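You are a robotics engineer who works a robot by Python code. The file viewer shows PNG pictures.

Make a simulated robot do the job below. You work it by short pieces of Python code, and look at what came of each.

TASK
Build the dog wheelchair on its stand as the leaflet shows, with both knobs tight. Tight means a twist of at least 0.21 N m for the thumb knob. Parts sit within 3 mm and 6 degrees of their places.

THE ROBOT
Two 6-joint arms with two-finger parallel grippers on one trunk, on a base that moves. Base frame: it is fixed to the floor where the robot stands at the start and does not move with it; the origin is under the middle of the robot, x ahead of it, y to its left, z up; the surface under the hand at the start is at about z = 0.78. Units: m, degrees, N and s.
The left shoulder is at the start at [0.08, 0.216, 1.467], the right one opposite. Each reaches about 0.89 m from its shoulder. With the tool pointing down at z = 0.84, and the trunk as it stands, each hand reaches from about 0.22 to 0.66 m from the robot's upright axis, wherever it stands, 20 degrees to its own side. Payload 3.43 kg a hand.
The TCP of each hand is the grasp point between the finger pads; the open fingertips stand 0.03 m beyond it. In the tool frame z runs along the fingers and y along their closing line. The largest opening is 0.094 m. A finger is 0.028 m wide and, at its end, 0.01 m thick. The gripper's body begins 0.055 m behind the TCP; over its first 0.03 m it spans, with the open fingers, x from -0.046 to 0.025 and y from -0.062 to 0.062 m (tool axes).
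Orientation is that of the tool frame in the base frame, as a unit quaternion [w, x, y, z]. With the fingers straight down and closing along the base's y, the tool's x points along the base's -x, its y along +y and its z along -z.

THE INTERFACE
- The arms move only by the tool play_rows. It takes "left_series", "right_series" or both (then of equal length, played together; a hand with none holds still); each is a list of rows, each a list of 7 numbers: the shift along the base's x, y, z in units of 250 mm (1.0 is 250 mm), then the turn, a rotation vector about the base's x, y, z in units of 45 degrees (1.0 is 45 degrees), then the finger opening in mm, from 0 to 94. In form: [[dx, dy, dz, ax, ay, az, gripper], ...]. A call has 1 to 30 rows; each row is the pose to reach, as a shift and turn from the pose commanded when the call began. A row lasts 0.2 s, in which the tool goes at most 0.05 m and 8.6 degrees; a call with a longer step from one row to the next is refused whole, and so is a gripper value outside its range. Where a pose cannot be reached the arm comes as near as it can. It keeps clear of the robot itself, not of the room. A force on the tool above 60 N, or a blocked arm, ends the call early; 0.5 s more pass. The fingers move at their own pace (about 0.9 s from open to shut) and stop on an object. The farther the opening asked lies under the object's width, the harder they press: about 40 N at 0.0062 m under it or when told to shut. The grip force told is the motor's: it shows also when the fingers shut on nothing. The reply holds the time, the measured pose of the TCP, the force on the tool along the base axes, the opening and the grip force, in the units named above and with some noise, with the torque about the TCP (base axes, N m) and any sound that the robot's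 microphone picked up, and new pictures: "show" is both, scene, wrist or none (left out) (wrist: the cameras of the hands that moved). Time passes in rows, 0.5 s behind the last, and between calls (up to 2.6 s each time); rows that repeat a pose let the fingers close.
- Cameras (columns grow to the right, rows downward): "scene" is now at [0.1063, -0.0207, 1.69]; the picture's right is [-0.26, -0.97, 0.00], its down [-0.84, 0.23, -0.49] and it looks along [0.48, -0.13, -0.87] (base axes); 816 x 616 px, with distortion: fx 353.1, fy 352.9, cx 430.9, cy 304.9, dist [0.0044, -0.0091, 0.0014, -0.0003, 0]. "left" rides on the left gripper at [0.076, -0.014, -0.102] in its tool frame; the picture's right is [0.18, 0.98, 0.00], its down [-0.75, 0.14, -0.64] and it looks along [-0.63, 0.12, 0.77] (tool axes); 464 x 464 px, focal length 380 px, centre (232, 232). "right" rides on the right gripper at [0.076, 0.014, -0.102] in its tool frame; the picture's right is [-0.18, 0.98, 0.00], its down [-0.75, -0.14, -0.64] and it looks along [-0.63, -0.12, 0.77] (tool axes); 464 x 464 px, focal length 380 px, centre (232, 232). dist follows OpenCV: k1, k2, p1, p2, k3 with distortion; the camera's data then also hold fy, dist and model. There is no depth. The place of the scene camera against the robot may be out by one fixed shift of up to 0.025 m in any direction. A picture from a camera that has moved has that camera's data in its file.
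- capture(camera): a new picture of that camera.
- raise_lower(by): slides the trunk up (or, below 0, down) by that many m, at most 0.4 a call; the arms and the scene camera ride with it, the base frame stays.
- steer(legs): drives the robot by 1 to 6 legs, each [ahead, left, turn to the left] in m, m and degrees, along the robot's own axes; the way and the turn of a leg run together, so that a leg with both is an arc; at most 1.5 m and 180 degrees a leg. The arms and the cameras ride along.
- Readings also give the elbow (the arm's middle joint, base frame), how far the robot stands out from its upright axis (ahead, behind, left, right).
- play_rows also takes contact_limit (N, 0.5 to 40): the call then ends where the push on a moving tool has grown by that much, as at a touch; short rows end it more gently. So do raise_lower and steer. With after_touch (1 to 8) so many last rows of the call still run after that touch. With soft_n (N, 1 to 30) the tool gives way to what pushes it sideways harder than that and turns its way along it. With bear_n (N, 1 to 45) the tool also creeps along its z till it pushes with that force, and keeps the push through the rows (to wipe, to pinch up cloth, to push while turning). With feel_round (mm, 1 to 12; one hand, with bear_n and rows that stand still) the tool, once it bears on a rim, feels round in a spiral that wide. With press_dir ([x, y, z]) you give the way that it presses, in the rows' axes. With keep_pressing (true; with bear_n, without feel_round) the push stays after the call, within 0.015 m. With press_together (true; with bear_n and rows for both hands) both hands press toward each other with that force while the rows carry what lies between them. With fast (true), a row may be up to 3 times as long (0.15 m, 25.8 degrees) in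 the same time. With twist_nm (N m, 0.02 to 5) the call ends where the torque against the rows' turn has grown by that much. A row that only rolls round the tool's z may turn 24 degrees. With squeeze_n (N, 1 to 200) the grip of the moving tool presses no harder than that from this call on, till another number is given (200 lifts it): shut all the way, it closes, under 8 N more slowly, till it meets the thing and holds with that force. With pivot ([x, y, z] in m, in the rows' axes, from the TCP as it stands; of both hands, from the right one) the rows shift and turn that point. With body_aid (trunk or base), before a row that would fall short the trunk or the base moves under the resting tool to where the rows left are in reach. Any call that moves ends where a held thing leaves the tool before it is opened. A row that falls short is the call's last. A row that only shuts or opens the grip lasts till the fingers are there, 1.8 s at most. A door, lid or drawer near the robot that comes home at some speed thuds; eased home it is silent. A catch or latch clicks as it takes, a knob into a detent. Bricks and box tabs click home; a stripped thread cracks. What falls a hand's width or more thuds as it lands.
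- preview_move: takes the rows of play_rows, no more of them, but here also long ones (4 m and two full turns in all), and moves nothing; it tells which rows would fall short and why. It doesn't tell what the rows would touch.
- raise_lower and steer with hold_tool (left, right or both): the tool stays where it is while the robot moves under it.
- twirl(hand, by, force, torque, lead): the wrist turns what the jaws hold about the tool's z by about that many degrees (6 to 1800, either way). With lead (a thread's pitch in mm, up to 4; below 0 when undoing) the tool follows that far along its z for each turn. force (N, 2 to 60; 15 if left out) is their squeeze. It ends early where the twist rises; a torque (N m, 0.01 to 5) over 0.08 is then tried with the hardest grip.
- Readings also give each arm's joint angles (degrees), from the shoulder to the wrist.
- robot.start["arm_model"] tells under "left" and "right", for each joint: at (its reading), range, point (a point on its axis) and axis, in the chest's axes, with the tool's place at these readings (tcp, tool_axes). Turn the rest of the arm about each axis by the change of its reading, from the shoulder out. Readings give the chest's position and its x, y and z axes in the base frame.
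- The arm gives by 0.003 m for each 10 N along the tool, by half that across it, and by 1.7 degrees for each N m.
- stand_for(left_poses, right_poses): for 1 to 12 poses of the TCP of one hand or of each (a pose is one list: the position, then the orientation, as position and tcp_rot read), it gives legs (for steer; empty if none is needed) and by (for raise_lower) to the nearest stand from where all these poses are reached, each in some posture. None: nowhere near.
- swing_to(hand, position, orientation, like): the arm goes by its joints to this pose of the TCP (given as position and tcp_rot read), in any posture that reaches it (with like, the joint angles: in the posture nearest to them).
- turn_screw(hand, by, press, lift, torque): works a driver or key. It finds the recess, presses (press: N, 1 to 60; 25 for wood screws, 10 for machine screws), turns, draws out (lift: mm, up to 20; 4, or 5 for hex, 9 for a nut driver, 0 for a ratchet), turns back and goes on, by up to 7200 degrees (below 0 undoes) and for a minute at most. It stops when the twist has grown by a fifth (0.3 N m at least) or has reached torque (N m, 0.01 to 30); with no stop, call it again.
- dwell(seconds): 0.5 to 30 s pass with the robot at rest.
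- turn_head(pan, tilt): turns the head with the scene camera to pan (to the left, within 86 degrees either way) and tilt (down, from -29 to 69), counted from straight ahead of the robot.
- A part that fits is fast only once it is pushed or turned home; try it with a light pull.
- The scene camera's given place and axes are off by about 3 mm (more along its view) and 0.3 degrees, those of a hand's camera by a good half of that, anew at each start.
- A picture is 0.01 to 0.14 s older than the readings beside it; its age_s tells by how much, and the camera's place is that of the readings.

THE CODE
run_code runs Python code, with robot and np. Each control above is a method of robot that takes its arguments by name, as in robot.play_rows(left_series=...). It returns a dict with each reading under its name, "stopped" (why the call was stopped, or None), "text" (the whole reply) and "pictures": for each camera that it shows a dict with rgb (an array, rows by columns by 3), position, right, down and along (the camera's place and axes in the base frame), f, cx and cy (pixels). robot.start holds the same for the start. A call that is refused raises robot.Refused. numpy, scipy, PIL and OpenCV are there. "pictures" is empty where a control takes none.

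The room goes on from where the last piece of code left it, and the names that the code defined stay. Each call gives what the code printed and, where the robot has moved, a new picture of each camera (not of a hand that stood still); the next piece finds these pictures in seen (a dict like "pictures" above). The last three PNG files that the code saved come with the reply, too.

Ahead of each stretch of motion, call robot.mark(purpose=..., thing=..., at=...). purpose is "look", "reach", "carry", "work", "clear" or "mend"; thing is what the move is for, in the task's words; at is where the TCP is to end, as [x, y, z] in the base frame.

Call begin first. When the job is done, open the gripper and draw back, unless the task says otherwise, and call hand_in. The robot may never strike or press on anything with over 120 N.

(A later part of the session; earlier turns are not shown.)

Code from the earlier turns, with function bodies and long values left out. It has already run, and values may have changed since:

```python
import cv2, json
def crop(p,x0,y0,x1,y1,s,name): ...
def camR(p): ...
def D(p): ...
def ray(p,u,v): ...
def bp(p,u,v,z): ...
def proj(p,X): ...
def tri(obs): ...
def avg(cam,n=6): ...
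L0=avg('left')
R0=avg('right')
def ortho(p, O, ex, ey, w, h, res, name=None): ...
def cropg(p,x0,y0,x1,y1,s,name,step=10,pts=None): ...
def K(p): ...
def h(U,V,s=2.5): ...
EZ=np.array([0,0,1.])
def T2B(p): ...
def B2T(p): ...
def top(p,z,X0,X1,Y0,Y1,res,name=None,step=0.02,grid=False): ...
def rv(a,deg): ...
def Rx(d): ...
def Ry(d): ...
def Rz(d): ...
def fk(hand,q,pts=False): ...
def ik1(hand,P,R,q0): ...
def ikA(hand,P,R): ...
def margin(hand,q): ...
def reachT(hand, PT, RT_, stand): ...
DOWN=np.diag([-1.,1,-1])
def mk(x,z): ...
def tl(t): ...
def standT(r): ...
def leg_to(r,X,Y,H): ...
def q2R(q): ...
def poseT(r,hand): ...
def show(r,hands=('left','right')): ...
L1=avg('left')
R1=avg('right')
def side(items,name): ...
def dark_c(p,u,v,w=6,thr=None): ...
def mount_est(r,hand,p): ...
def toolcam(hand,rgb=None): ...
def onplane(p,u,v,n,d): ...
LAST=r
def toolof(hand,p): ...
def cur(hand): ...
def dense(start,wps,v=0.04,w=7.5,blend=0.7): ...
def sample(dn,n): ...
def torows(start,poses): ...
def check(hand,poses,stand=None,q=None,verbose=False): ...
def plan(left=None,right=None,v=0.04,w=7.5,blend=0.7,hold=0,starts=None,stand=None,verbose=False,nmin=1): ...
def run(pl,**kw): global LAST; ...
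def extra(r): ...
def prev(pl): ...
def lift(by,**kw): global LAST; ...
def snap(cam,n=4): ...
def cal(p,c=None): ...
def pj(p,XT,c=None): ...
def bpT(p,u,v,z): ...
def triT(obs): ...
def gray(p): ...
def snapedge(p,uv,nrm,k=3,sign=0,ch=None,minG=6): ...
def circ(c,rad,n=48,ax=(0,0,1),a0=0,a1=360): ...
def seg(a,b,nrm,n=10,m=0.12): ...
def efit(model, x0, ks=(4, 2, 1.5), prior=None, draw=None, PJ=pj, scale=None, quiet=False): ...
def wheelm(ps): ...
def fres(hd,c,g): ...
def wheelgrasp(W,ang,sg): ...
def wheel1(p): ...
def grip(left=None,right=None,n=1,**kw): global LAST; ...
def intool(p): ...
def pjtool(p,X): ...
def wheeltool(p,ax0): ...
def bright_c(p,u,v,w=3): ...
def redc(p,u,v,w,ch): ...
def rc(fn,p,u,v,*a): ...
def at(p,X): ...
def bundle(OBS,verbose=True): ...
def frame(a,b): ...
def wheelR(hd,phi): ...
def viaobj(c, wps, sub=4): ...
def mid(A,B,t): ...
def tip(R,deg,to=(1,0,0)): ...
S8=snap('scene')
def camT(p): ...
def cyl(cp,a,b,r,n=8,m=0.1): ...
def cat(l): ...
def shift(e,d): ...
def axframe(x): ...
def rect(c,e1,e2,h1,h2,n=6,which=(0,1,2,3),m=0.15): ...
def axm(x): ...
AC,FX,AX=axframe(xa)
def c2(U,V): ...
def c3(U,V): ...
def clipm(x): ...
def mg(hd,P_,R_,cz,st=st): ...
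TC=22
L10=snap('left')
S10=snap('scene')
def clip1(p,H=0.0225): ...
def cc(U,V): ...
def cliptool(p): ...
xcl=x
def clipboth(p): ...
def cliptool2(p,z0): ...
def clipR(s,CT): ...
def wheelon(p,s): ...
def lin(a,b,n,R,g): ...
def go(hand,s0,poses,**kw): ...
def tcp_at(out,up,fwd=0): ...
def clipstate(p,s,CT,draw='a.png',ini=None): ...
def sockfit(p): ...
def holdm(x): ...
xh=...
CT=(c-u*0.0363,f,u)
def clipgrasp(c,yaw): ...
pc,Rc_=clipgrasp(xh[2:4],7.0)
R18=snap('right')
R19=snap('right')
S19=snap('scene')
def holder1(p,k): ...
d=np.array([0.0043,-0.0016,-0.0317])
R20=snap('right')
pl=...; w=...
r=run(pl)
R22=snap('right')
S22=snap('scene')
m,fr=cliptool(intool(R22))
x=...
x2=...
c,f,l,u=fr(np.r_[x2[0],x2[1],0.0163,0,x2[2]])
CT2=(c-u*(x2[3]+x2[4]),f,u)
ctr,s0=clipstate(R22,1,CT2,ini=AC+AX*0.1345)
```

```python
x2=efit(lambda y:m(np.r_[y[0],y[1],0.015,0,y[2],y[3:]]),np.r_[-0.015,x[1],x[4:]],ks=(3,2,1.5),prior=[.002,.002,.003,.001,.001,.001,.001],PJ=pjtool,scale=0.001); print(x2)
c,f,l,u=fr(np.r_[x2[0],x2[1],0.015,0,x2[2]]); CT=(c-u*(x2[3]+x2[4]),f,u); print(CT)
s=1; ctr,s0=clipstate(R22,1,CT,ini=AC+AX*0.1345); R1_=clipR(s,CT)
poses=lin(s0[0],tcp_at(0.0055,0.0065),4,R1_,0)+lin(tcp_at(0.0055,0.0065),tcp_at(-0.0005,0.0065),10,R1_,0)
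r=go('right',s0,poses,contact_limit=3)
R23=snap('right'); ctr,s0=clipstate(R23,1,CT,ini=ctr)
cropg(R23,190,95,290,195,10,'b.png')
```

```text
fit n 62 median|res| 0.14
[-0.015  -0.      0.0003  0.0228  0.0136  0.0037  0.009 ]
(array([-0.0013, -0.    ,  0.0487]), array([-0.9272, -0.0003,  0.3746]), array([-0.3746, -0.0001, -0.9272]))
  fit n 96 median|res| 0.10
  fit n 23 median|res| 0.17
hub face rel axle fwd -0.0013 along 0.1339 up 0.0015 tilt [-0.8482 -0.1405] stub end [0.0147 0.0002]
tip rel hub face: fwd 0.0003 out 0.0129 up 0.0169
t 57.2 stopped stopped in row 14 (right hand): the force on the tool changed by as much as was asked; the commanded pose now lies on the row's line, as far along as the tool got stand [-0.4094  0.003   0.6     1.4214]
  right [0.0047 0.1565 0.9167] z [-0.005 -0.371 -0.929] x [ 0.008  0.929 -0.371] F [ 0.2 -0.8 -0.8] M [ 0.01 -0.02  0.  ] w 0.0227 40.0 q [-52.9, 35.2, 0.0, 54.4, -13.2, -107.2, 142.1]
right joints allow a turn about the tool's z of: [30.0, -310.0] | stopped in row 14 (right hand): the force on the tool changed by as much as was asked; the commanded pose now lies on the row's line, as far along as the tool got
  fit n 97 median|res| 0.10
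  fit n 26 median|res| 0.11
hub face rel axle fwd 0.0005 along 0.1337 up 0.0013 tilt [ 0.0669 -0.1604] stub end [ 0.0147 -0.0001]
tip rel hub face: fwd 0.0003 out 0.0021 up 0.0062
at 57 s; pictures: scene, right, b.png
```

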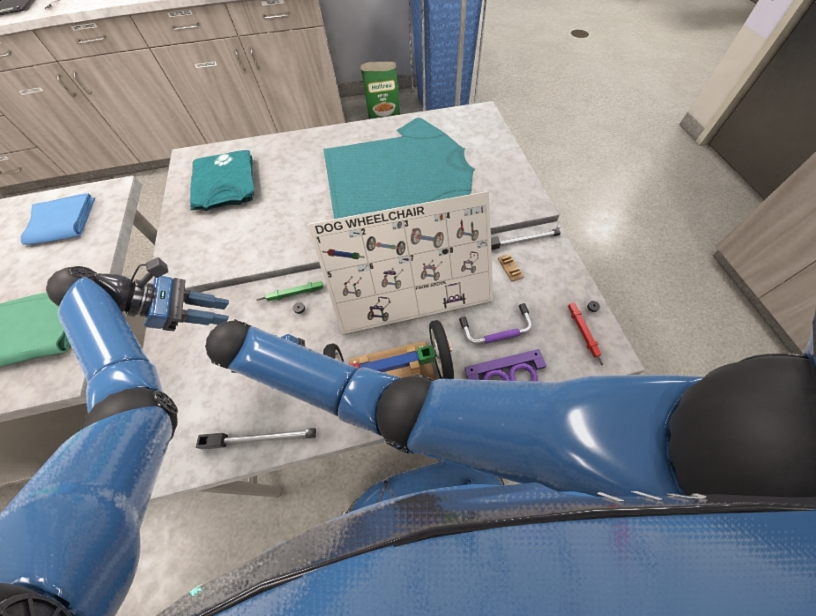

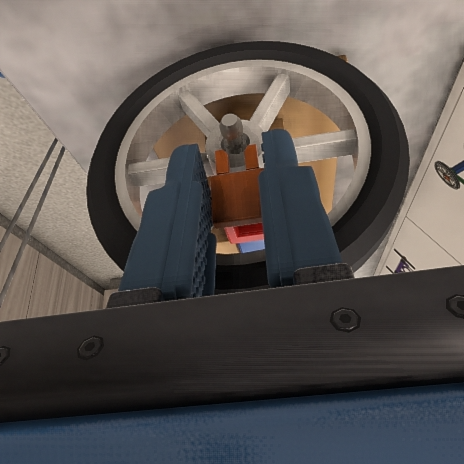

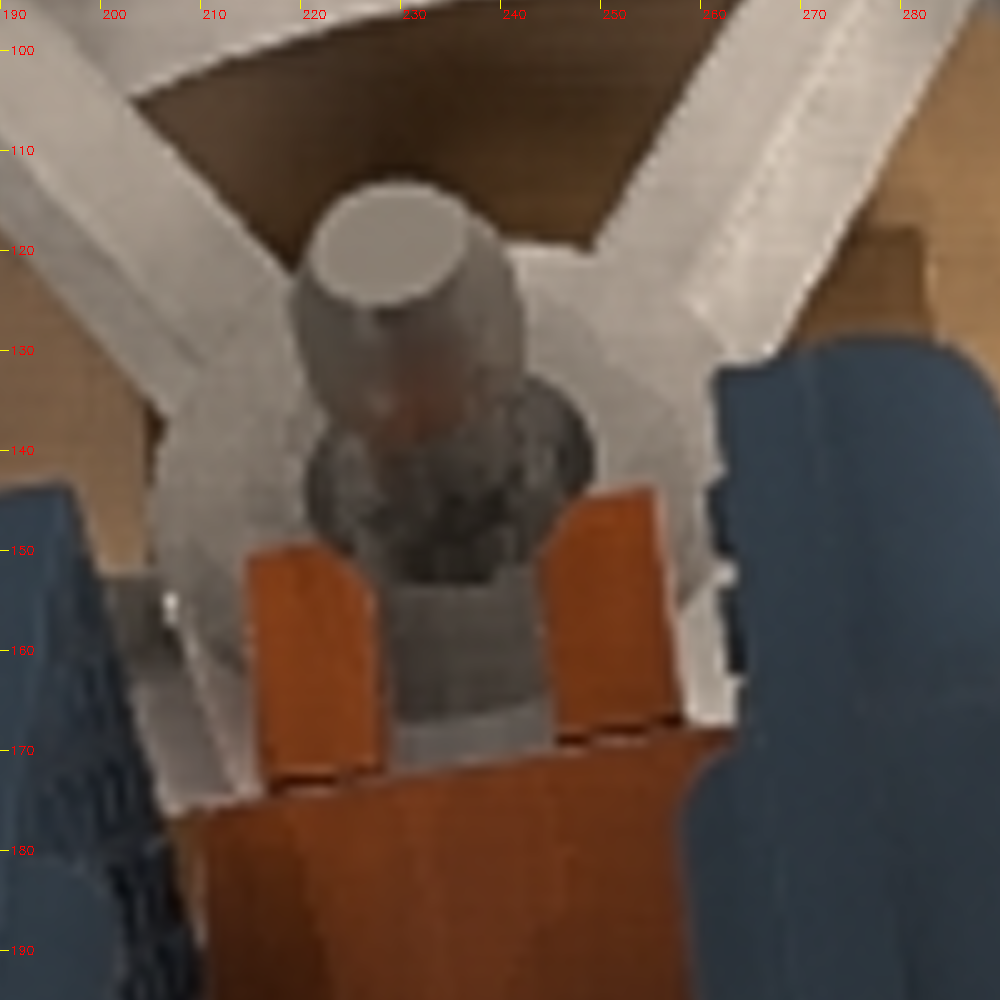

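```python
p1=s0[0]+s*AX*0.0018-FX*0.0003-EZ*0.001; R_=s0[1]
robot.mark(purpose='work',thing='second clip',at=list(T2B(p1-EZ*0.016)))
r=go('right',s0,lin(s0[0],p1,1,R_,0)+lin(p1,p1-EZ*0.0168,13,R_,0),contact_limit=12)
R24=snap('right'); ctr,s0=clipstate(R24,1,CT,ini=ctr)
cropg(R24,190,95,290,195,10,'b.png')
```

```text
t 60.5 stopped None stand [-0.4094  0.0031  0.6     1.4214]
  right [0.0032 0.1592 0.9002] z [-0.003 -0.377 -0.926] x [ 0.011  0.926 -0.377] F [0.2 0.1 3.4] M [-0.15  0.03 -0.05] w 0.0227 39.8 q [-53.1, 36.4, 0.0, 49.2, -13.0, -103.5, 143.2]
right joints allow a turn about the tool's z of: [30.0, -310.0] | heard: snap
  fit n 90 median|res| 0.15
  fit n 26 median|res| 0.15
hub face rel axle fwd 0.0001 along 0.1330 up 0.0008 tilt [ 0.0224 -0.0994] stub end [0.0149 0.0001]
tip rel hub face: fwd -0.0002 out 0.0039 up -0.0102
at 60 s; pictures: scene, right, b.png
```

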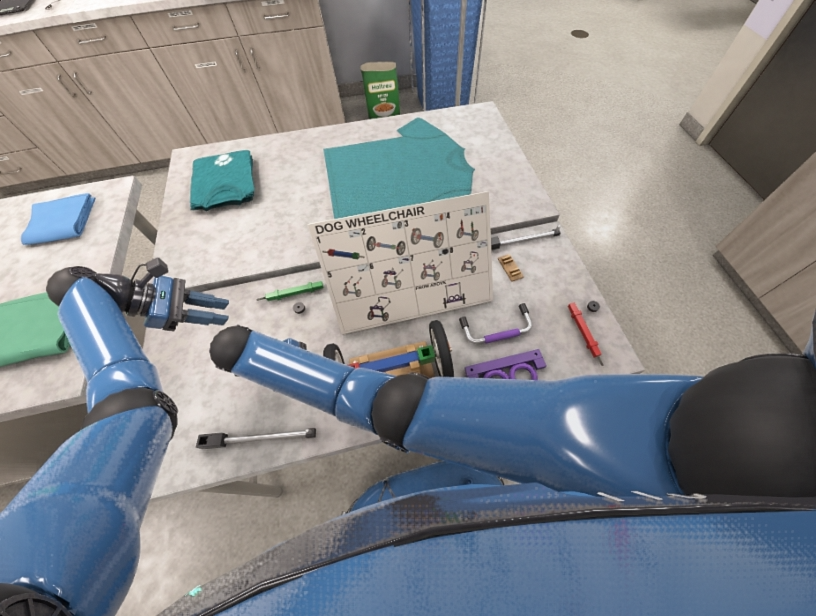

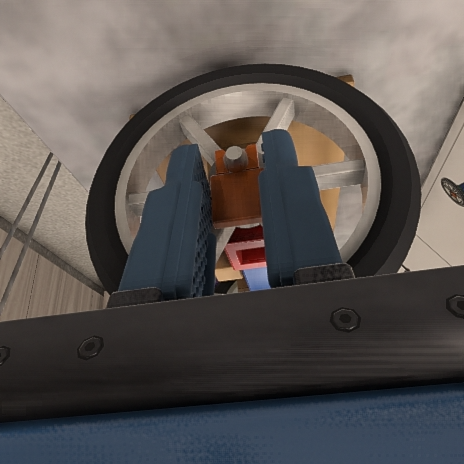

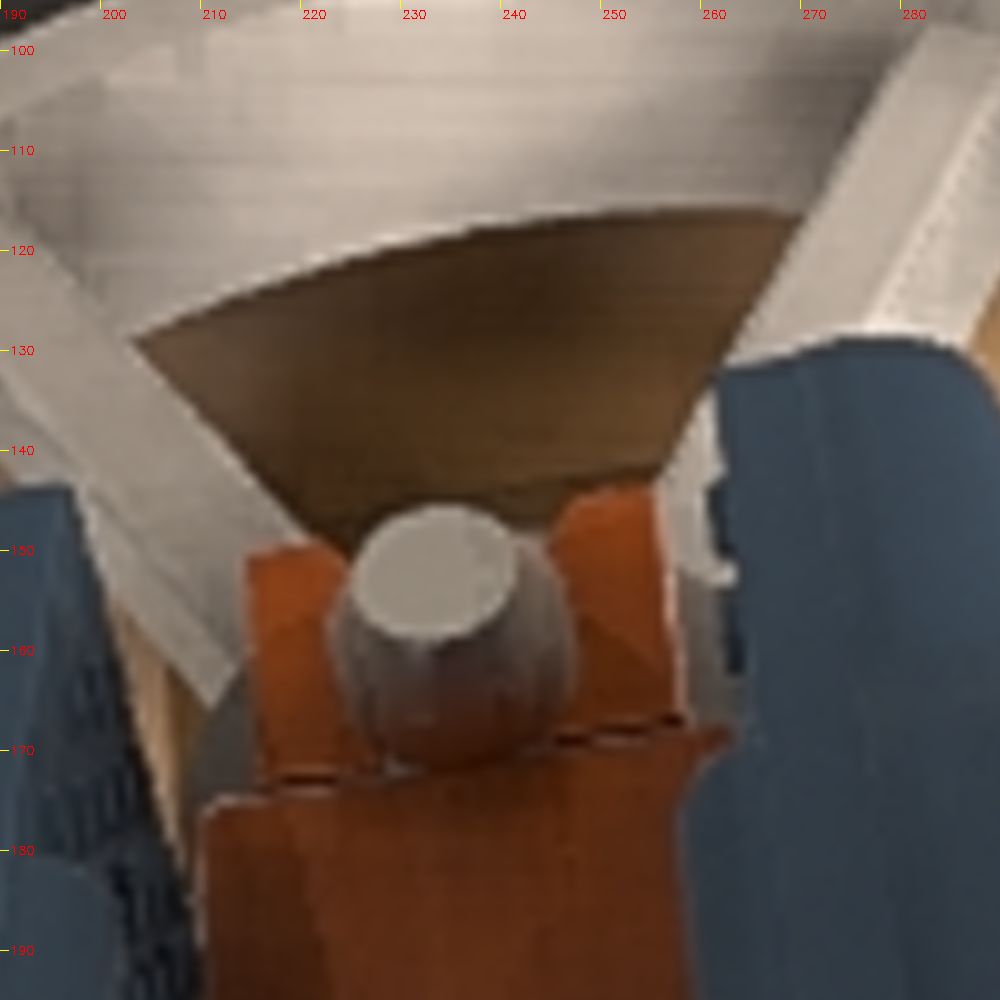

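```python
L24=snap('left')
def box(cp,c,Rb,hs,n=6,skip=(),m=0.15,axes=(0,1,2)):
    c=np.array(c,float); L=[]; v=Rb.T@(np.array(cp)-c); vis=lambda i,s: s*v[i]>hs[i]
    for k in axes:
        i,j=[a for a in range(3) if a!=k]
        for si in (1,-1):
            for sj in (1,-1):
                if (i,si) in skip or (j,sj) in skip: continue
                if vis(i,si) or vis(j,sj):
                    p0=c+Rb[:,i]*si*hs[i]+Rb[:,j]*sj*hs[j]; L.append(seg(p0-Rb[:,k]*hs[k],p0+Rb[:,k]*hs[k],Rb[:,i]*si+Rb[:,j]*sj*0.9,n,m))
    return L
def upedges(cp,b,Rb,d):
    # b bottom centre, Rb[:,2] along the upright; d: hw,hc,c1,c2,cl,top,stud
    hw,hc,c1,c2,cl,tp,stud=d; u=Rb[:,2]
    L=box(cp,b+u*c1/2,Rb,[hw,hw,c1/2],skip=((2,1),),n=5)+box(cp,b+u*(c1+cl+c2)/2,Rb,[hw,hw,(c2-c1-cl)/2],axes=(2,),n=12)+box(cp,b+u*(c2+cl+tp)/2,Rb,[hw,hw,(tp-c2-cl)/2],skip=((2,-1),),n=5)
    for cc_ in (c1,c2): L+=box(cp,b+u*(cc_+cl/2),Rb,[hc,hc,cl/2],n=4,m=0.25)
    L+=cyl(cp,b+u*(tp+0.003),b+u*stud,0.003,5)
    return cat(L)
def lying(yaw): 
    u=np.array([np.cos(yaw),np.sin(yaw),0]); return np.stack([np.cross(EZ,u),EZ,u],1)
def upm(ps):
    cps=[camT(p) for p in ps]
    def m(x):
        E=x[11:].reshape(-1,3)
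        return [(p,shift(upedges(cp,x[:3],lying(x[3]),x[4:11]),e),0,None) for p,cp,e in zip(ps,cps,E)]
    return m
print(bpT(L0,*h(379,598),0.799),bpT(L0,*h(610,690),0.799),bpT(L24,36,195,0.791),bpT(R1,150,209.5,0.799),bpT(R1,91,40,0.799),bpT(R1,75,1,0.791))
top(cal(L24),0.799,0.22,0.34,0.12,0.34,0.0002,'a.png',step=0.01)
top(cal(R1),0.799,-0.13,0.1,-0.55,-0.46,0.00025,'b.png',step=0.01)
```

```text
[0.3087 0.1412 0.799 ] [0.3045 0.2935 0.799 ] [0.3071 0.3218 0.791 ] [ 0.0757 -0.5136  0.799 ] [-0.0806 -0.5081  0.799 ] [-0.1051 -0.5119  0.791 ]
at 60 s; pictures: a.png, b.png
```

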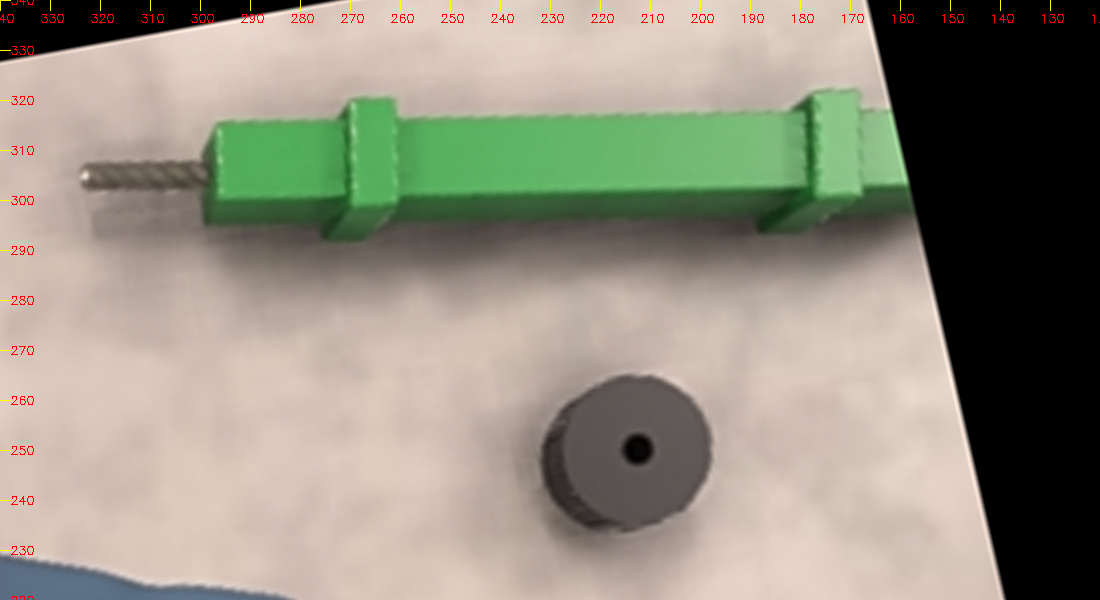

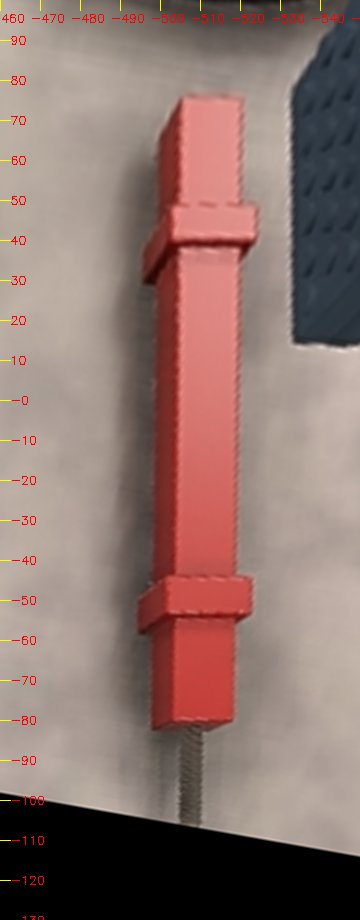

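```python
d0=[0.008,0.011,0.029,0.121,0.009,0.156,0.182]
xg=efit(upm([L0,L1,L10,L24]),np.r_[0.3105,0.141,0.791,np.radians(91),d0,np.zeros(12)],ks=(4,3,2,1.5),prior=np.r_[.005,.005,.0005,.05,[.002]*7,[.001]*12],scale=0.001,draw='a.png'); print((xg*1000).round(1),np.degrees(xg[3]))
UD=xg[4:11]
xr=efit(upm([R0,R1]),np.r_[0.076,-0.5125,0.791,np.radians(179.3),UD,np.zeros(6)],ks=(5,3,2,1.5),prior=np.r_[.005,.005,.0005,.05,[.0005]*7,[.001]*6],scale=0.001,draw='b.png'); print((xr*1000).round(1),np.degrees(xr[3]))
def upgrasp(b,yaw,t,d=0.062,zc=0.7825):
    u=np.array([np.cos(yaw),np.sin(yaw),0]); z=-u*np.sin(np.radians(t))-EZ*np.cos(np.radians(t)); R=mk(-u,z)
    corner=np.array([b[0],b[1],zc])+u*d
    return corner+0.014*R[:,0]-0.03*R[:,2],R
for X in (-0.4094,-0.38,-0.36):
  for t in (35,45):
    st=(X,0.003,0.6); print('X',X,'t',t)
    Rp=Ry(-(90-t))@DOWN
    for nm,hd,(P_,R_) in (('green','left',upgrasp(xg,xg[3],t)),('red','right',upgrasp(xr,xr[3],t)),('g put','left',(np.array([-0.012,-0.085,0.965]),Rp)),('r put','right',(np.array([-0.012,0.085,0.965]),Rp)),('Rrail','right',(np.array([0.325,-0.375,0.818]),Rz(90)@DOWN))):
        print('   ',nm,[float(a) if a!='-' else a for a in [mg(hd,P_,R_,cz,st) for cz in (1.12,1.16,1.2,1.24,1.28,1.32,1.36,1.42)]])
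```

```text
fit n 519 median|res| 0.15
[ 311.5  140.2  791.  1590.5    7.7   10.7   29.3  121.3    9.   156.4  182.     0.7    0.3   -0.5    0.1   -1.5    0.2   -0.3    0.1    0.7   -0.3
    0.1   -0.1] 91.13088998858717
  fit n 306 median|res| 0.22
[  75.6 -512.5  790.7 3129.5    7.7   10.7   28.5  121.2    8.7  156.1  182.    -0.9    0.7   -1.9    0.8   -0.7   -0.8] 179.30455459021164
X -0.4094 t 35
    green [12.1, 18.1, '-', '-', '-', '-', '-', '-']
    red [4.0, 10.3, 16.6, 22.9, 29.2, 35.5, 41.8, 51.5]
    g put [2.4, 6.9, 11.9, 16.9, 22.1, 27.1, 32.1, 39.3]
    r put [1.8, 6.4, 11.4, 16.6, 21.8, 26.9, 31.9, 39.1]
    Rrail [19.6, '-', '-', '-', '-', '-', '-', '-']
X -0.4094 t 45
    green [14.8, '-', '-', '-', '-', '-', '-', '-']
    red [13.1, 19.0, 24.8, 30.7, 36.4, 42.0, 47.6, 48.2]
    g put [-8.3, -3.5, 1.8, 7.4, 13.1, 18.9, 24.7, 33.2]
    r put [-9.0, -4.1, 1.3, 7.0, 12.8, 18.7, 24.5, 33.1]
    Rrail [19.6, '-', '-', '-', '-', '-', '-', '-']
X -0.38 t 35
    green [5.7, 10.5, 16.1, 23.2, '-', '-', '-', '-']
    red [1.7, 8.1, 14.5, 20.9, 27.2, 33.4, 39.7, 48.6]
    g put [0.2, 4.5, 9.2, 14.1, 19.1, 24.0, 28.8, 35.8]
    r put [-0.4, 4.0, 8.8, 13.7, 18.8, 23.7, 28.6, 35.6]
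    Rrail [7.9, 13.6, 20.5, 23.3, '-', '-', '-', '-']
X -0.38 t 45
    green [7.8, 12.5, 18.4, '-', '-', '-', '-', '-']
    red [10.6, 16.5, 22.3, 28.0, 33.7, 39.2, 43.9, 43.9]
    g put [-10.4, -5.8, -0.6, 4.9, 10.6, 16.4, 22.1, 30.5]
    r put [-11.1, -6.4, -1.1, 4.5, 10.3, 16.1, 21.9, 30.3]
    Rrail [7.9, 13.6, 20.5, 23.3, '-', '-', '-', '-']
X -0.36 t 35
    green [2.4, 7.0, 12.2, 18.1, 25.6, '-', '-', '-']
    red [0.2, 6.6, 13.1, 19.4, 25.7, 31.9, 38.1, 45.8]
    g put [-1.2, 2.9, 7.4, 12.1, 16.9, 21.7, 26.4, 33.2]
    r put [-1.7, 2.4, 6.9, 11.7, 16.6, 21.4, 26.1, 33.0]
    Rrail [3.2, 8.5, 14.6, 21.8, 28.4, '-', '-', '-']
X -0.36 t 45
    green [4.6, 8.9, 13.9, 20.1, '-', '-', '-', '-']
    red [8.8, 14.7, 20.4, 26.1, 31.7, 37.1, 40.8, 40.8]
    g put [-11.7, -7.3, -2.2, 3.2, 8.8, 14.5, 20.1, 28.4]
    r put [-12.4, -7.9, -2.8, 2.8, 8.5, 14.2, 19.9, 28.3]
    Rrail [3.2, 8.5, 14.6, 21.8, 28.4, '-', '-', '-']
at 60 s; pictures: a.png, b.png
```

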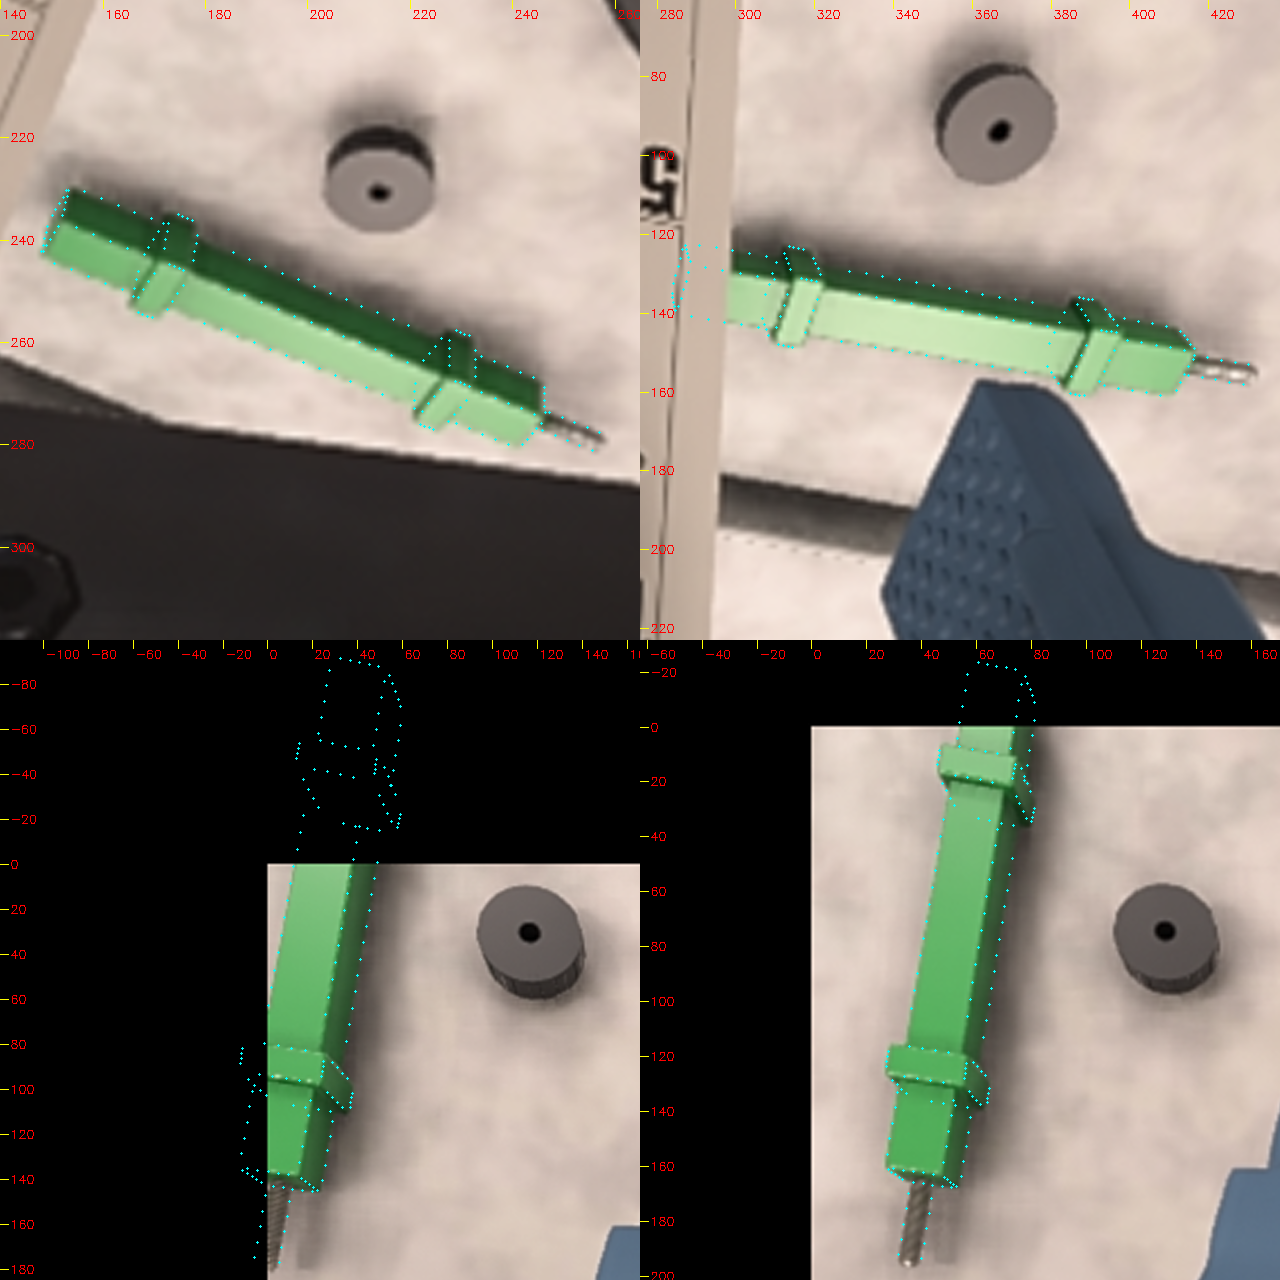

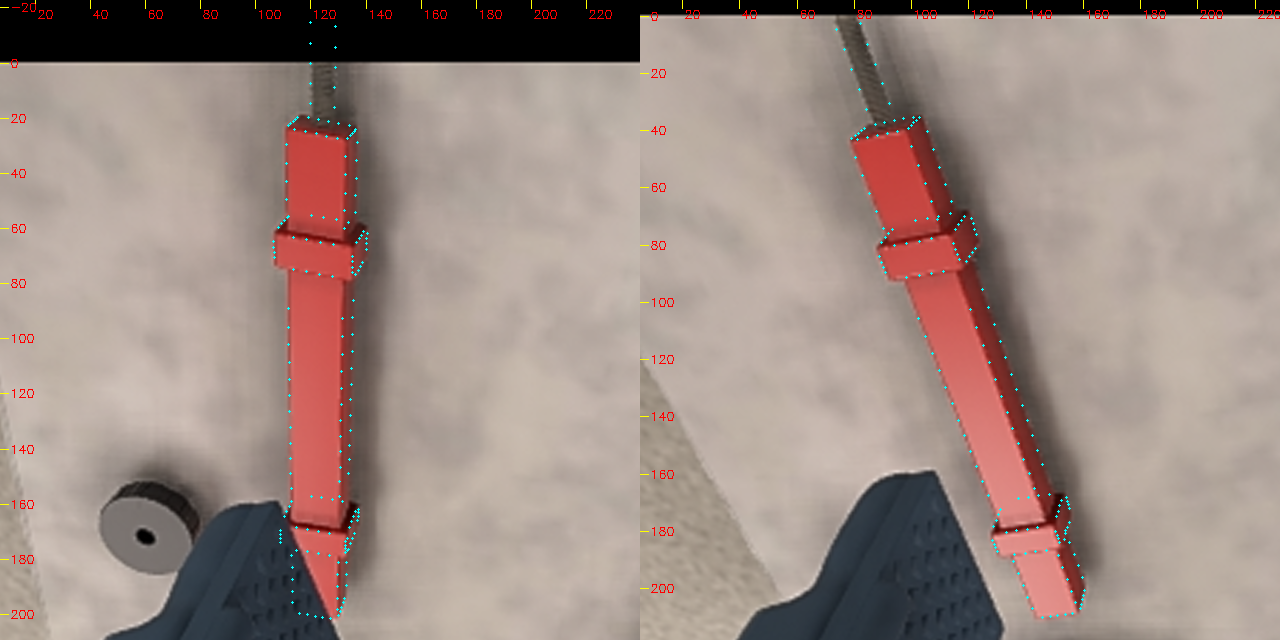

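```python
TU=40; DU=0.097
pr,Rr_=upgrasp(xr,xr[3],TU,DU); print(pr,Rr_)
robot.mark(purpose='clear',thing='second clip',at=list(T2B(s0[0]+AX*0.03+EZ*0.03)))
r=grip(right=31)
R25=snap('right'); s0=toolof('right',R25)
def ori(yaw,fwd,side=0): return Ry(-fwd)@Rx(side)@Rz(yaw)@DOWN
w=[(s0[0]+AX*0.022+EZ*0.016,s0[1],31,0.02),([0.005,0.18,0.975],ori(-92,12,-16),31),([0.01,0.10,1.003],ori(-100,22,-8),31),([0.0,-0.17,1.003],ori(-135,36,0),31),([-0.03,-0.44,0.92],ori(-172,40,0),30),(pr+[-0.003,0,0.05],Rr_,30,0.03)]
pl=plan(right=w,starts={'right':s0},v=0.045,verbose=True); prev(pl)
```

```text
[-0.0299 -0.5112  0.8145] [[ 0.766  -0.0121  0.6427]
 [-0.0093 -0.9999 -0.0078]
 [ 0.6428 -0.     -0.766 ]]
t 61.4 stopped None stand [-0.4094  0.003   0.6     1.4213]
  right [0.004  0.1587 0.8985] z [-0.004 -0.372 -0.928] x [ 0.011  0.928 -0.372] F [ 0.5 -0.  -0.5] M [-0.02  0.02  0.  ] w 0.0308 0.1 q [-53.1, 36.3, 0.0, 49.2, -13.0, -103.3, 143.2]
right joints allow a turn about the tool's z of: [30.0, -310.0]
    0 [0.0027 0.164  0.9042] [ -53.   37.    0.   50.  -13. -104.  143.] elbow [-0.18 -0.01  1.15]
    1 [0.003  0.1751 0.9183] [ -54.   37.    0.   51.  -13. -105.  144.] elbow [-0.18 -0.01  1.16]
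    2 [0.0038 0.1792 0.9419] [ -55.   34.    0.   61.  -16. -108.  145.] elbow [-0.19 -0.02  1.14]
    3 [0.0051 0.1716 0.9675] [ -56.   30.    0.   73.  -19. -110.  145.] elbow [-0.21 -0.04  1.13]
    4 [0.007  0.1466 0.9854] [ -55.   24.    0.   86.  -21. -110.  145.] elbow [-0.23 -0.06  1.1 ]
    5 [0.0087 0.1111 0.9968] [ -53.   17.    0.   98.  -23. -109.  145.] elbow [-0.24 -0.1   1.09]
    6 [0.0087 0.071  1.0021] [ -50.   11.    0.  108.  -23. -107.  146.] elbow [-0.26 -0.13  1.07]
    7 [0.0073 0.0282 1.003 ] [ -46.    4.    0.  115.  -22. -104.  148.] elbow [-0.28 -0.17  1.06]
    8 [ 0.0057 -0.0151  1.003 ] [ -41.   -2.    0.  122.  -21. -100.  149.] elbow [-0.31 -0.2   1.06]
    9 [ 0.0041 -0.0585  1.003 ] [-34.  -8.   0. 127. -18. -95. 150.] elbow [-0.34 -0.22  1.06]
    10 [ 0.0025 -0.1018  1.0029] [-27. -14.   0. 132. -15. -89. 150.] elbow [-0.37 -0.23  1.06]
    11 [ 0.0007 -0.145   1.0019] [-17. -18.   0. 134. -10. -83. 148.] elbow [-0.4  -0.24  1.07]
    12 [-0.0023 -0.1873  0.996 ] [ -6. -22.   0. 135.  -4. -77. 144.] elbow [-0.43 -0.22  1.07]
    13 [-0.0066 -0.2288  0.9848] [  6. -24.   0. 134.   3. -73. 138.] elbow [-0.44 -0.2   1.07]
    14 [-0.0111 -0.27    0.9723] [ 18. -24.   0. 131.  11. -72. 131.] elbow [-0.44 -0.18  1.08]
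    15 [-0.0157 -0.3112  0.9596] [ 29. -23.   0. 128.  18. -72. 125.] elbow [-0.42 -0.16  1.07]
    16 [-0.0203 -0.3524  0.9469] [ 39. -20.   0. 124.  24. -73. 121.] elbow [-0.4  -0.16  1.07]
    17 [-0.0248 -0.3933  0.9341] [ 47. -16.   0. 118.  29. -75. 118.] elbow [-0.37 -0.16  1.06]
    18 [-0.0286 -0.4306  0.9204] [ 53. -13.   0. 113.  32. -75. 117.] elbow [-0.35 -0.18  1.06]
    19 [-0.0307 -0.4592  0.9042] [ 57.  -9.   0. 107.  34. -75. 116.] elbow [-0.34 -0.19  1.06]
    20 [-0.0318 -0.4827  0.8867] [ 59.  -6.   0. 101.  35. -74. 115.] elbow [-0.33 -0.21  1.06]
    21 [-0.0326 -0.5036  0.8704] [ 61.  -3.   0.  95.  36. -72. 114.] elbow [-0.32 -0.22  1.06]
    22 [-0.0329 -0.5112  0.8645] [ 62.  -2.   0.  92.  36. -72. 113.] elbow [-0.32 -0.23  1.06]
 check right rows 23 min margin 4.8 max step 13.0 elbow z 1.06 unreach [] end q [ 62.  -2.   0.  92.  36. -72. 113.]
right hand would fall short: row 16, 17, 18, 19, 20, 21, 22, 23 (row 16: the arm would meet the robot's body; short by 0.025 m and 3.0 degrees; another posture of the arm reaches the last pose; with body_aid the robot looks for a place from which the rows are in reach)
at 61 s; pictures: scene, right
```

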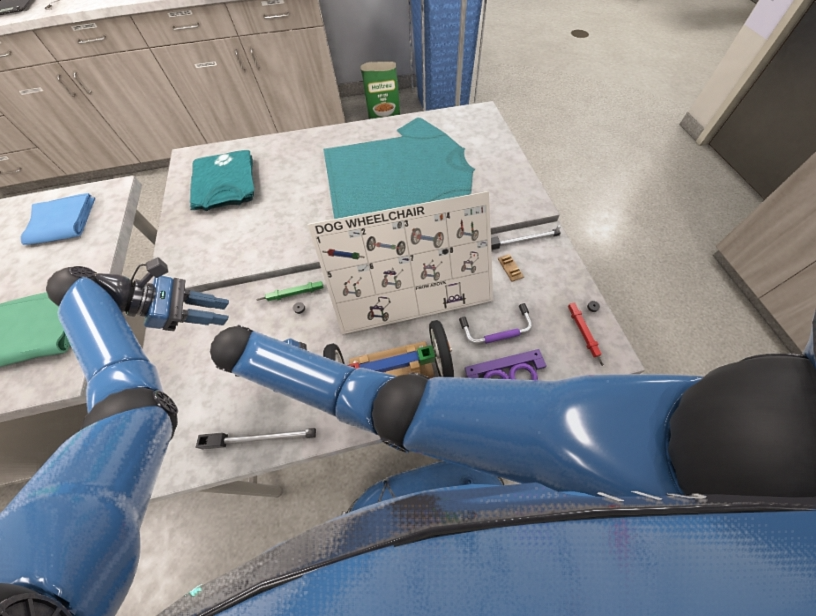

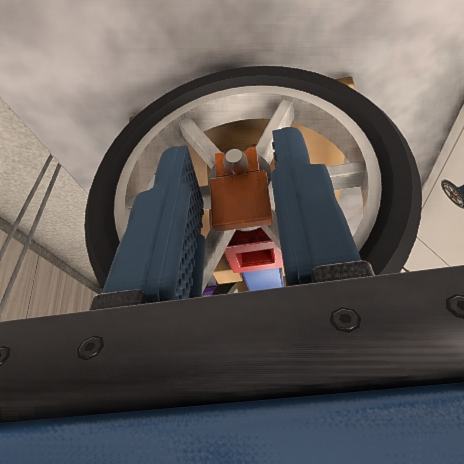

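```python
w=[(s0[0]+AX*0.022+EZ*0.016,s0[1],31,0.02),([0.01,0.18,0.975],ori(-92,10,-16),31),([0.04,0.10,1.0],ori(-100,16,-8),31),([0.06,-0.17,0.995],ori(-135,20,0),31),([0.01,-0.44,0.92],ori(-172,32,0),30),(pr+[-0.003,0,0.05],Rr_,30,0.03)]
pl=plan(right=w,starts={'right':s0},v=0.045); prev(pl)
print(min(fk('right',q)[0][0] for q in [LAST['right_joint angles']]))
Rp=Ry(-(90-TU))@DOWN
for z in (1.0,0.958):
    print(robot.preview_move(right_series=torows(s0,[(np.array([0.01,0.15,1.0]),ori(-60,25,0),31),(np.array([-0.0235,0.087,z]),Rp,31)]))['text'])
```

```text
check right rows 23 min margin 4.5 max step 12.7 elbow z 1.06 unreach [] end q [ 62.  -2.   0.  92.  36. -72. 113.]
every row is in reach
0.4132609691389725
right hand would fall short: row 2 (row 2: the arm would meet the robot's body; short by 0.055 m and 51.0 degrees; no clear posture reaches the last pose from here; it does with the base 0.0 m ahead and 0.1 to the left; it does with the tool turned by [10.0, 8.0, 8.0] degrees about the base axes; with body_aid the robot looks for a place from which the rows are in reach)
right hand would fall short: row 2 (row 2: the arm would meet the robot's body; short by 0.064 m and 51.0 degrees; no clear posture reaches the last pose from here; it does with the base 0.0 m ahead and 0.1 to the left; it does with the tool turned by [5.0, 14.0, 0.0] degrees about the base axes; with body_aid the robot looks for a place from which the rows are in reach)
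at 61 s; pictures: scene
```

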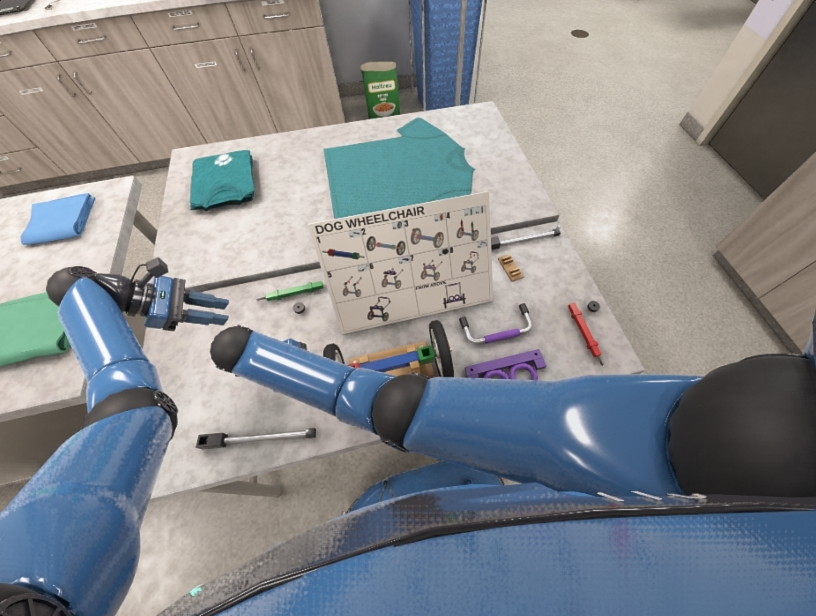

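```python
def uptool(b,yaw,P,R):
    Rb=lying(yaw); return R.T@(np.array(b[:3])-P),R.T@Rb
for TU,DU in ((55,0.089),(58,0.086)):
    pr,Rr_=upgrasp(xr,xr[3],TU,DU); bt,Rbt=uptool(xr,xr[3],pr,Rr_); Rp=Ry(-(90-TU))@DOWN
    w=[(s0[0]+AX*0.022+EZ*0.016,s0[1],31,0.02),([0.01,0.18,0.975],ori(-92,10,-16),31),([0.04,0.10,1.0],ori(-100,16,-8),31),([0.06,-0.17,0.995],ori(-135,20,0),31),([0.02,-0.44,0.92],ori(-172,38,0),30),(pr+[-0.003,0,0.05],Rr_,30,0.03),(pr,Rr_,30)]
    pl=plan(right=w,starts={'right':s0},v=0.045); prev(pl)
    for z in (0.90,0.853):
        P_=np.array([0.002,0.087,z])-Rp@bt; print(P_,reachT('right',P_,Rp,standT(LAST)))
        print(robot.preview_move(right_series=torows(s0,[(np.array([0.01,0.15,1.0]),ori(-60,25,0),31),(P_+[0.03,0,0],Rp,31),(P_,Rp,31),(P_-[0.01,0,0],Rp,31)]))['text'])
```

```text
check right rows 24 min margin 4.5 max step 12.9 elbow z 1.06 unreach [] end q [ 67.  -1.   0.  73.  59. -61.  89.]
every row is in reach
[-0.0185  0.087   1.0055] [(np.float64(19.3), array([-57.,   3.,   0., 114., -29., -96.,  49.])), (np.float64(13.0), array([ -57.,    3.,    0.,  114.,  151.,   96., -131.]))]
right hand would fall short: row 4 (row 4: the arm would meet the robot's body; short by 0.011 m and 0.0 degrees; the last pose is in reach with the trunk moved by 0.05 m; with body_aid the robot looks for a place from which the rows are in reach)
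[-0.0185  0.087   0.9585] [(np.float64(26.7), array([-57.,   1.,   0., 108., -29., -88.,  53.])), (np.float64(12.9), array([ -57.,    1.,    0.,  108.,  151.,   88., -127.]))]
every row is in reach
 check right rows 24 min margin 4.5 max step 12.9 elbow z 1.06 unreach [] end q [ 68.  -0.   0.  71.  63. -60.  85.]
every row is in reach
[-0.0176  0.087   1.004 ] [(np.float64(17.3), array([-55.,   4.,   0., 114., -26., -98.,  48.])), (np.float64(10.3), array([ -55.,    4.,    0.,  114.,  154.,   98., -132.]))]
every row is in reach
[-0.0176  0.087   0.957 ] [(np.float64(24.9), array([-55.,   2.,   0., 108., -26., -90.,  51.])), (np.float64(10.1), array([ -55.,    2.,    0.,  108.,  154.,   90., -129.]))]
every row is in reach
at 61 s; pictures: scene
```

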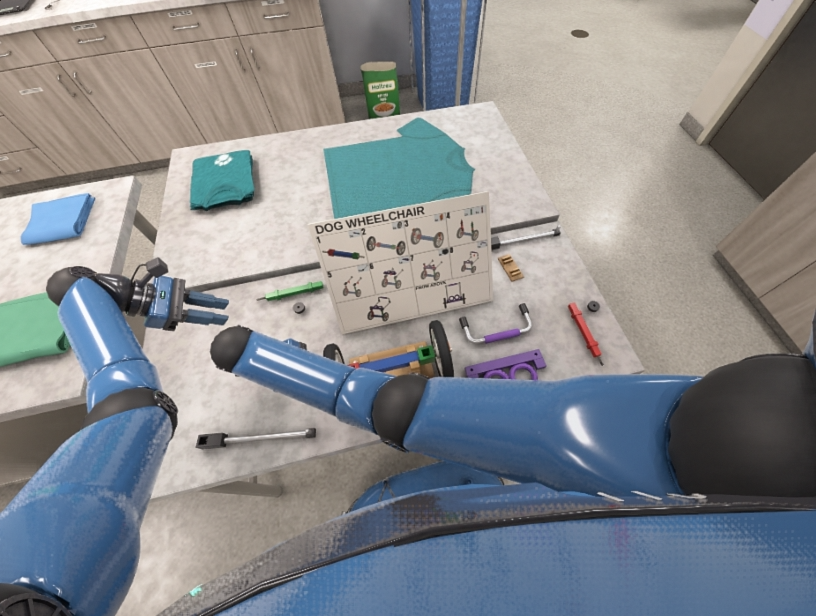

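```python
TU,DU=57,0.087
pr,Rr_=upgrasp(xr,xr[3],TU,DU)
w=[(s0[0]+AX*0.022+EZ*0.016,s0[1],31,0.02),([0.01,0.18,0.975],ori(-92,10,-16),31),([0.04,0.10,1.0],ori(-100,16,-8),31),([0.06,-0.17,0.995],ori(-135,20,0),31),([0.02,-0.44,0.92],ori(-172,38,0),30),(pr+[-0.003,0,0.04],Rr_,30,0.03)]
pl=plan(right=w,starts={'right':s0},v=0.045); prev(pl)
robot.mark(purpose='reach',thing='red upright',at=list(T2B(pr)))
r=run(pl)
R26=snap('right');S26=snap('scene')
def up1(p):
    m=upm([p]); return lambda x:m(np.r_[x[:4],UD,0,0,0])
x=efit(up1(R26),xr[:4],ks=(6,4,2,1.5),prior=[.004,.004,.001,.02],scale=0.001,draw='a.png'); print(x,xr[:4],toolof('right',R26)[0]-pr); xr1=x
print(sockfit(S26))
```

```text
check right rows 23 min margin 4.5 max step 12.9 elbow z 1.06 unreach [] end q [ 68.  -3.   0.  82.  58. -65.  94.]
every row is in reach
t 67.0 stopped None stand [-0.4094  0.003   0.6     1.4214]
  right [-0.0301 -0.5135  0.8489] z [ 0.841 -0.018 -0.541] x [ 0.541 -0.004  0.841] F [-0.  -1.3  0.2] M [0.01 0.   0.  ] w 0.0308 0.0 q [67.7, -3.3, 0.0, 82.5, 58.6, -64.1, 93.2]
right joints allow a turn about the tool's z of: [80.0, -260.0]
Traceback (most recent call last):
  File "code59", line 11, in <module>
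    x=efit(up1(R26),xr[:4],ks=(6,4,2,1.5),prior=[.004,.004,.001,.02],scale=0.001,draw='a.png'); print(x,xr[:4],toolof('right',R26)[0]-pr); xr1=x
  File "code17", line 47, in efit
    s=least_squares(f,x,loss='cauchy',f_scale=0.3 if k<3 else 1,x_scale=scale or 'jac'); x=s.x
  File "code17", line 44, in f
    o=[((PJ(m[0],m[1][0])-e)*n).sum(1)[ok] for m,(e,n,ok) in zip(model(x),T_)]
         ~~~~~~~~~~~~~~~~^~
ValueError: operands could not be broadcast together with shapes (178,2) (168,2)
at 67 s; pictures: scene, right
```

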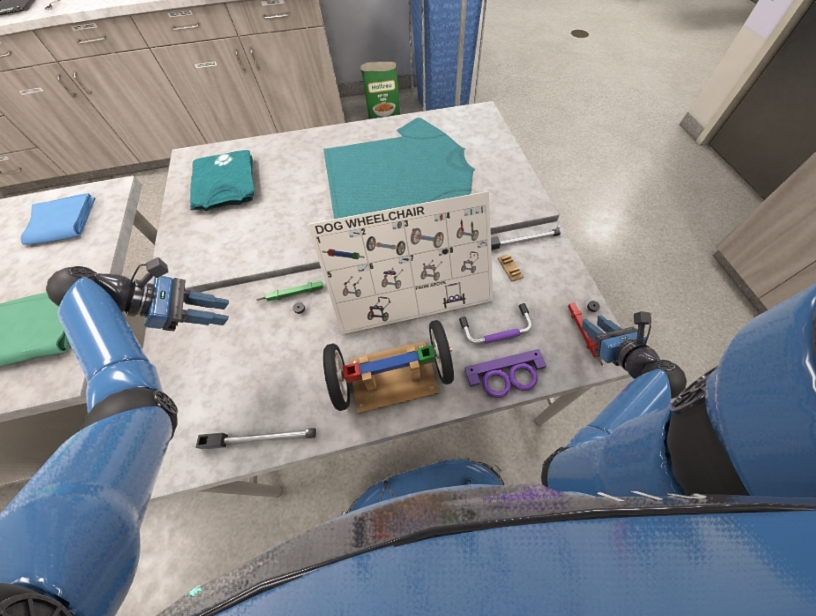

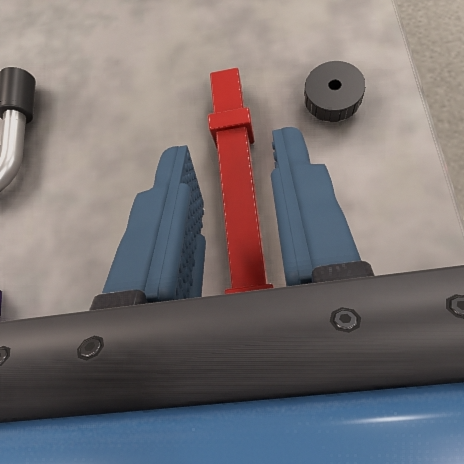

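```python
def rfit(views,edgefn,t0,R0,prior,ks=(6,4,2,1.5),draw=None,PJ=pj,quiet=False,mask=None):
    # views: list of (picture, camera place in the fit's frame[, (P,R) of the fit's frame in table axes]); pose: shift and turn in the fit's axes
    t0=np.array(t0,float); ed=[]
    for v in views:
        e=edgefn(R0.T@(v[1]-t0))
        if mask is not None and len(v)<3:
            k=mask(v[0],PJ(v[0],e[0]@R0.T+t0)); e=tuple(a[k] for a in e)
        ed.append(e)
    def m(x):
        R=cv2.Rodrigues(np.array(x[3:6],float))[0]@R0; t=t0+x[:3]
        return [(v[0],(e[0]@R.T+t,e[1]@R.T,e[2]@R.T),0,None) for v,e in zip(views,ed)]
    x=efit(m,np.zeros(6),ks=ks,prior=prior,scale=0.001,draw=draw,PJ=PJ,quiet=quiet)
    if not quiet: print('  shift mm',(x[:3]*1000).round(1),'turn deg',np.degrees(x[3:]).round(2))
    return t0+x[:3],cv2.Rodrigues(np.array(x[3:6],float))[0]@R0
def nofinger(p,uv):
    if p['cam']=='scene': return np.ones(len(uv),bool)
    g=cv2.GaussianBlur(p['rgb'],(0,0),1).astype(int); blue=((g[...,2]-g[...,0])>14)&((g[...,1]-g[...,0])>5)&((g[...,2]-g[...,1])>4)
    blue=cv2.dilate(cv2.morphologyEx(blue.astype(np.uint8),cv2.MORPH_OPEN,np.ones((3,3))),np.ones((9,9)))
    u=np.clip(uv[:,0].round().astype(int),0,463);v=np.clip(uv[:,1].round().astype(int),0,463)
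    lim=(320-0.115*uv[:,0]) if p['cam']=='right' else (255+0.118*uv[:,0])
    return (blue[v,u]==0)&(uv[:,1]<lim-4)
UE=lambda cp: upedges(cp,np.zeros(3),np.eye(3),UD)
b,Rb=rfit([(R26,camT(R26))],UE,xr[:3],lying(xr[3]),[.004,.004,.001,1e-4,1e-4,.02],draw='a.png',mask=nofinger)
print(b,toolof('right',R26)[0]-pr,sockfit(S26))
```

```text
fit n 80 median|res| 0.25
  shift mm [-3.7  1.3  0.7] turn deg [ 0.   -0.    0.17]
[ 0.072  -0.5112  0.7913] [-0.0021 -0.0018  0.039 ] [0.0019 0.0012 0.0072]
at 67 s; pictures: a.png
```

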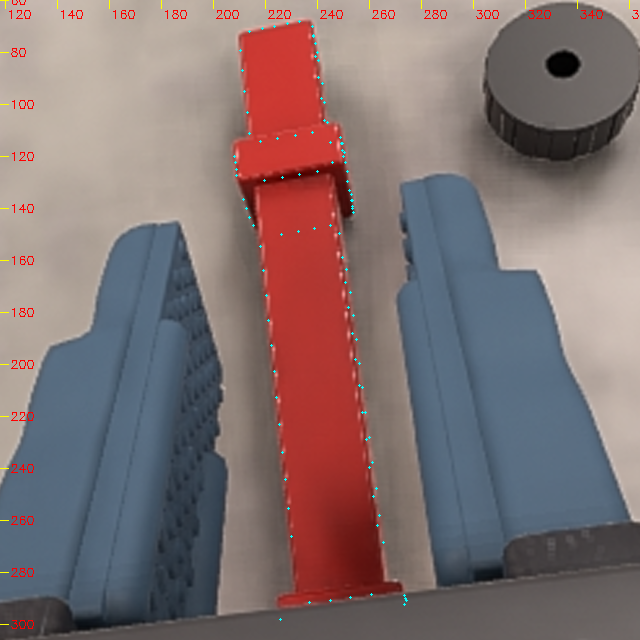

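```python
side([(R26,226,75,22),(R26,230,122,26),(R26,250,280,28)],'a.png')
print(bpT(R26,224.5,70.3,0.7987),bpT(R26,228,110.7,0.8017),bpT(R26,229.5,126.5,0.8017),bpT(R26,249,286,0.8017))
print('scene',rfit([(S26,camT(S26))],UE,xr[:3],lying(xr[3]),[.004,.004,.0002,1e-4,1e-4,.02],ks=(2,1.5))[0],rfit([(S10,camT(S10))],UE,xg[:3],lying(xg[3]),[.004,.004,.0002,1e-4,1e-4,.02],ks=(2,1.5))[0],rfit([(S8,camT(S8))],UE,xr[:3],lying(xr[3]),[.004,.004,.0002,1e-4,1e-4,.02],ks=(2,1.5))[0])
print('knob',bpT(R26,*dark_c(R26,334,85,9),0.796),bpT(R0,*dark_c(R0,60,172,5),0.796),bpT(S8,*dark_c(S8,603,294,2),0.796))
```

```text
[ 0.0717 -0.5117  0.7987] [ 0.0439 -0.511   0.8017] [ 0.0345 -0.5108  0.8017] [-0.0475 -0.5104  0.8017]
  fit n 132 median|res| 0.15
  shift mm [-1.3 -0.5 -0. ] turn deg [-0.    0.    0.05]
  fit n 161 median|res| 0.13
  shift mm [-0.1  0.5  0. ] turn deg [0.   0.   0.12]
  fit n 118 median|res| 0.14
  shift mm [-1.2 -0.4  0. ] turn deg [-0.   -0.    0.26]
scene [ 0.0743 -0.513   0.7907] [0.3114 0.1408 0.791 ] [ 0.0745 -0.5129  0.7907]
knob [ 0.0515 -0.5674  0.796 ] [ 0.0521 -0.5677  0.796 ] [ 0.0528 -0.5699  0.796 ]
at 67 s; pictures: a.png
```

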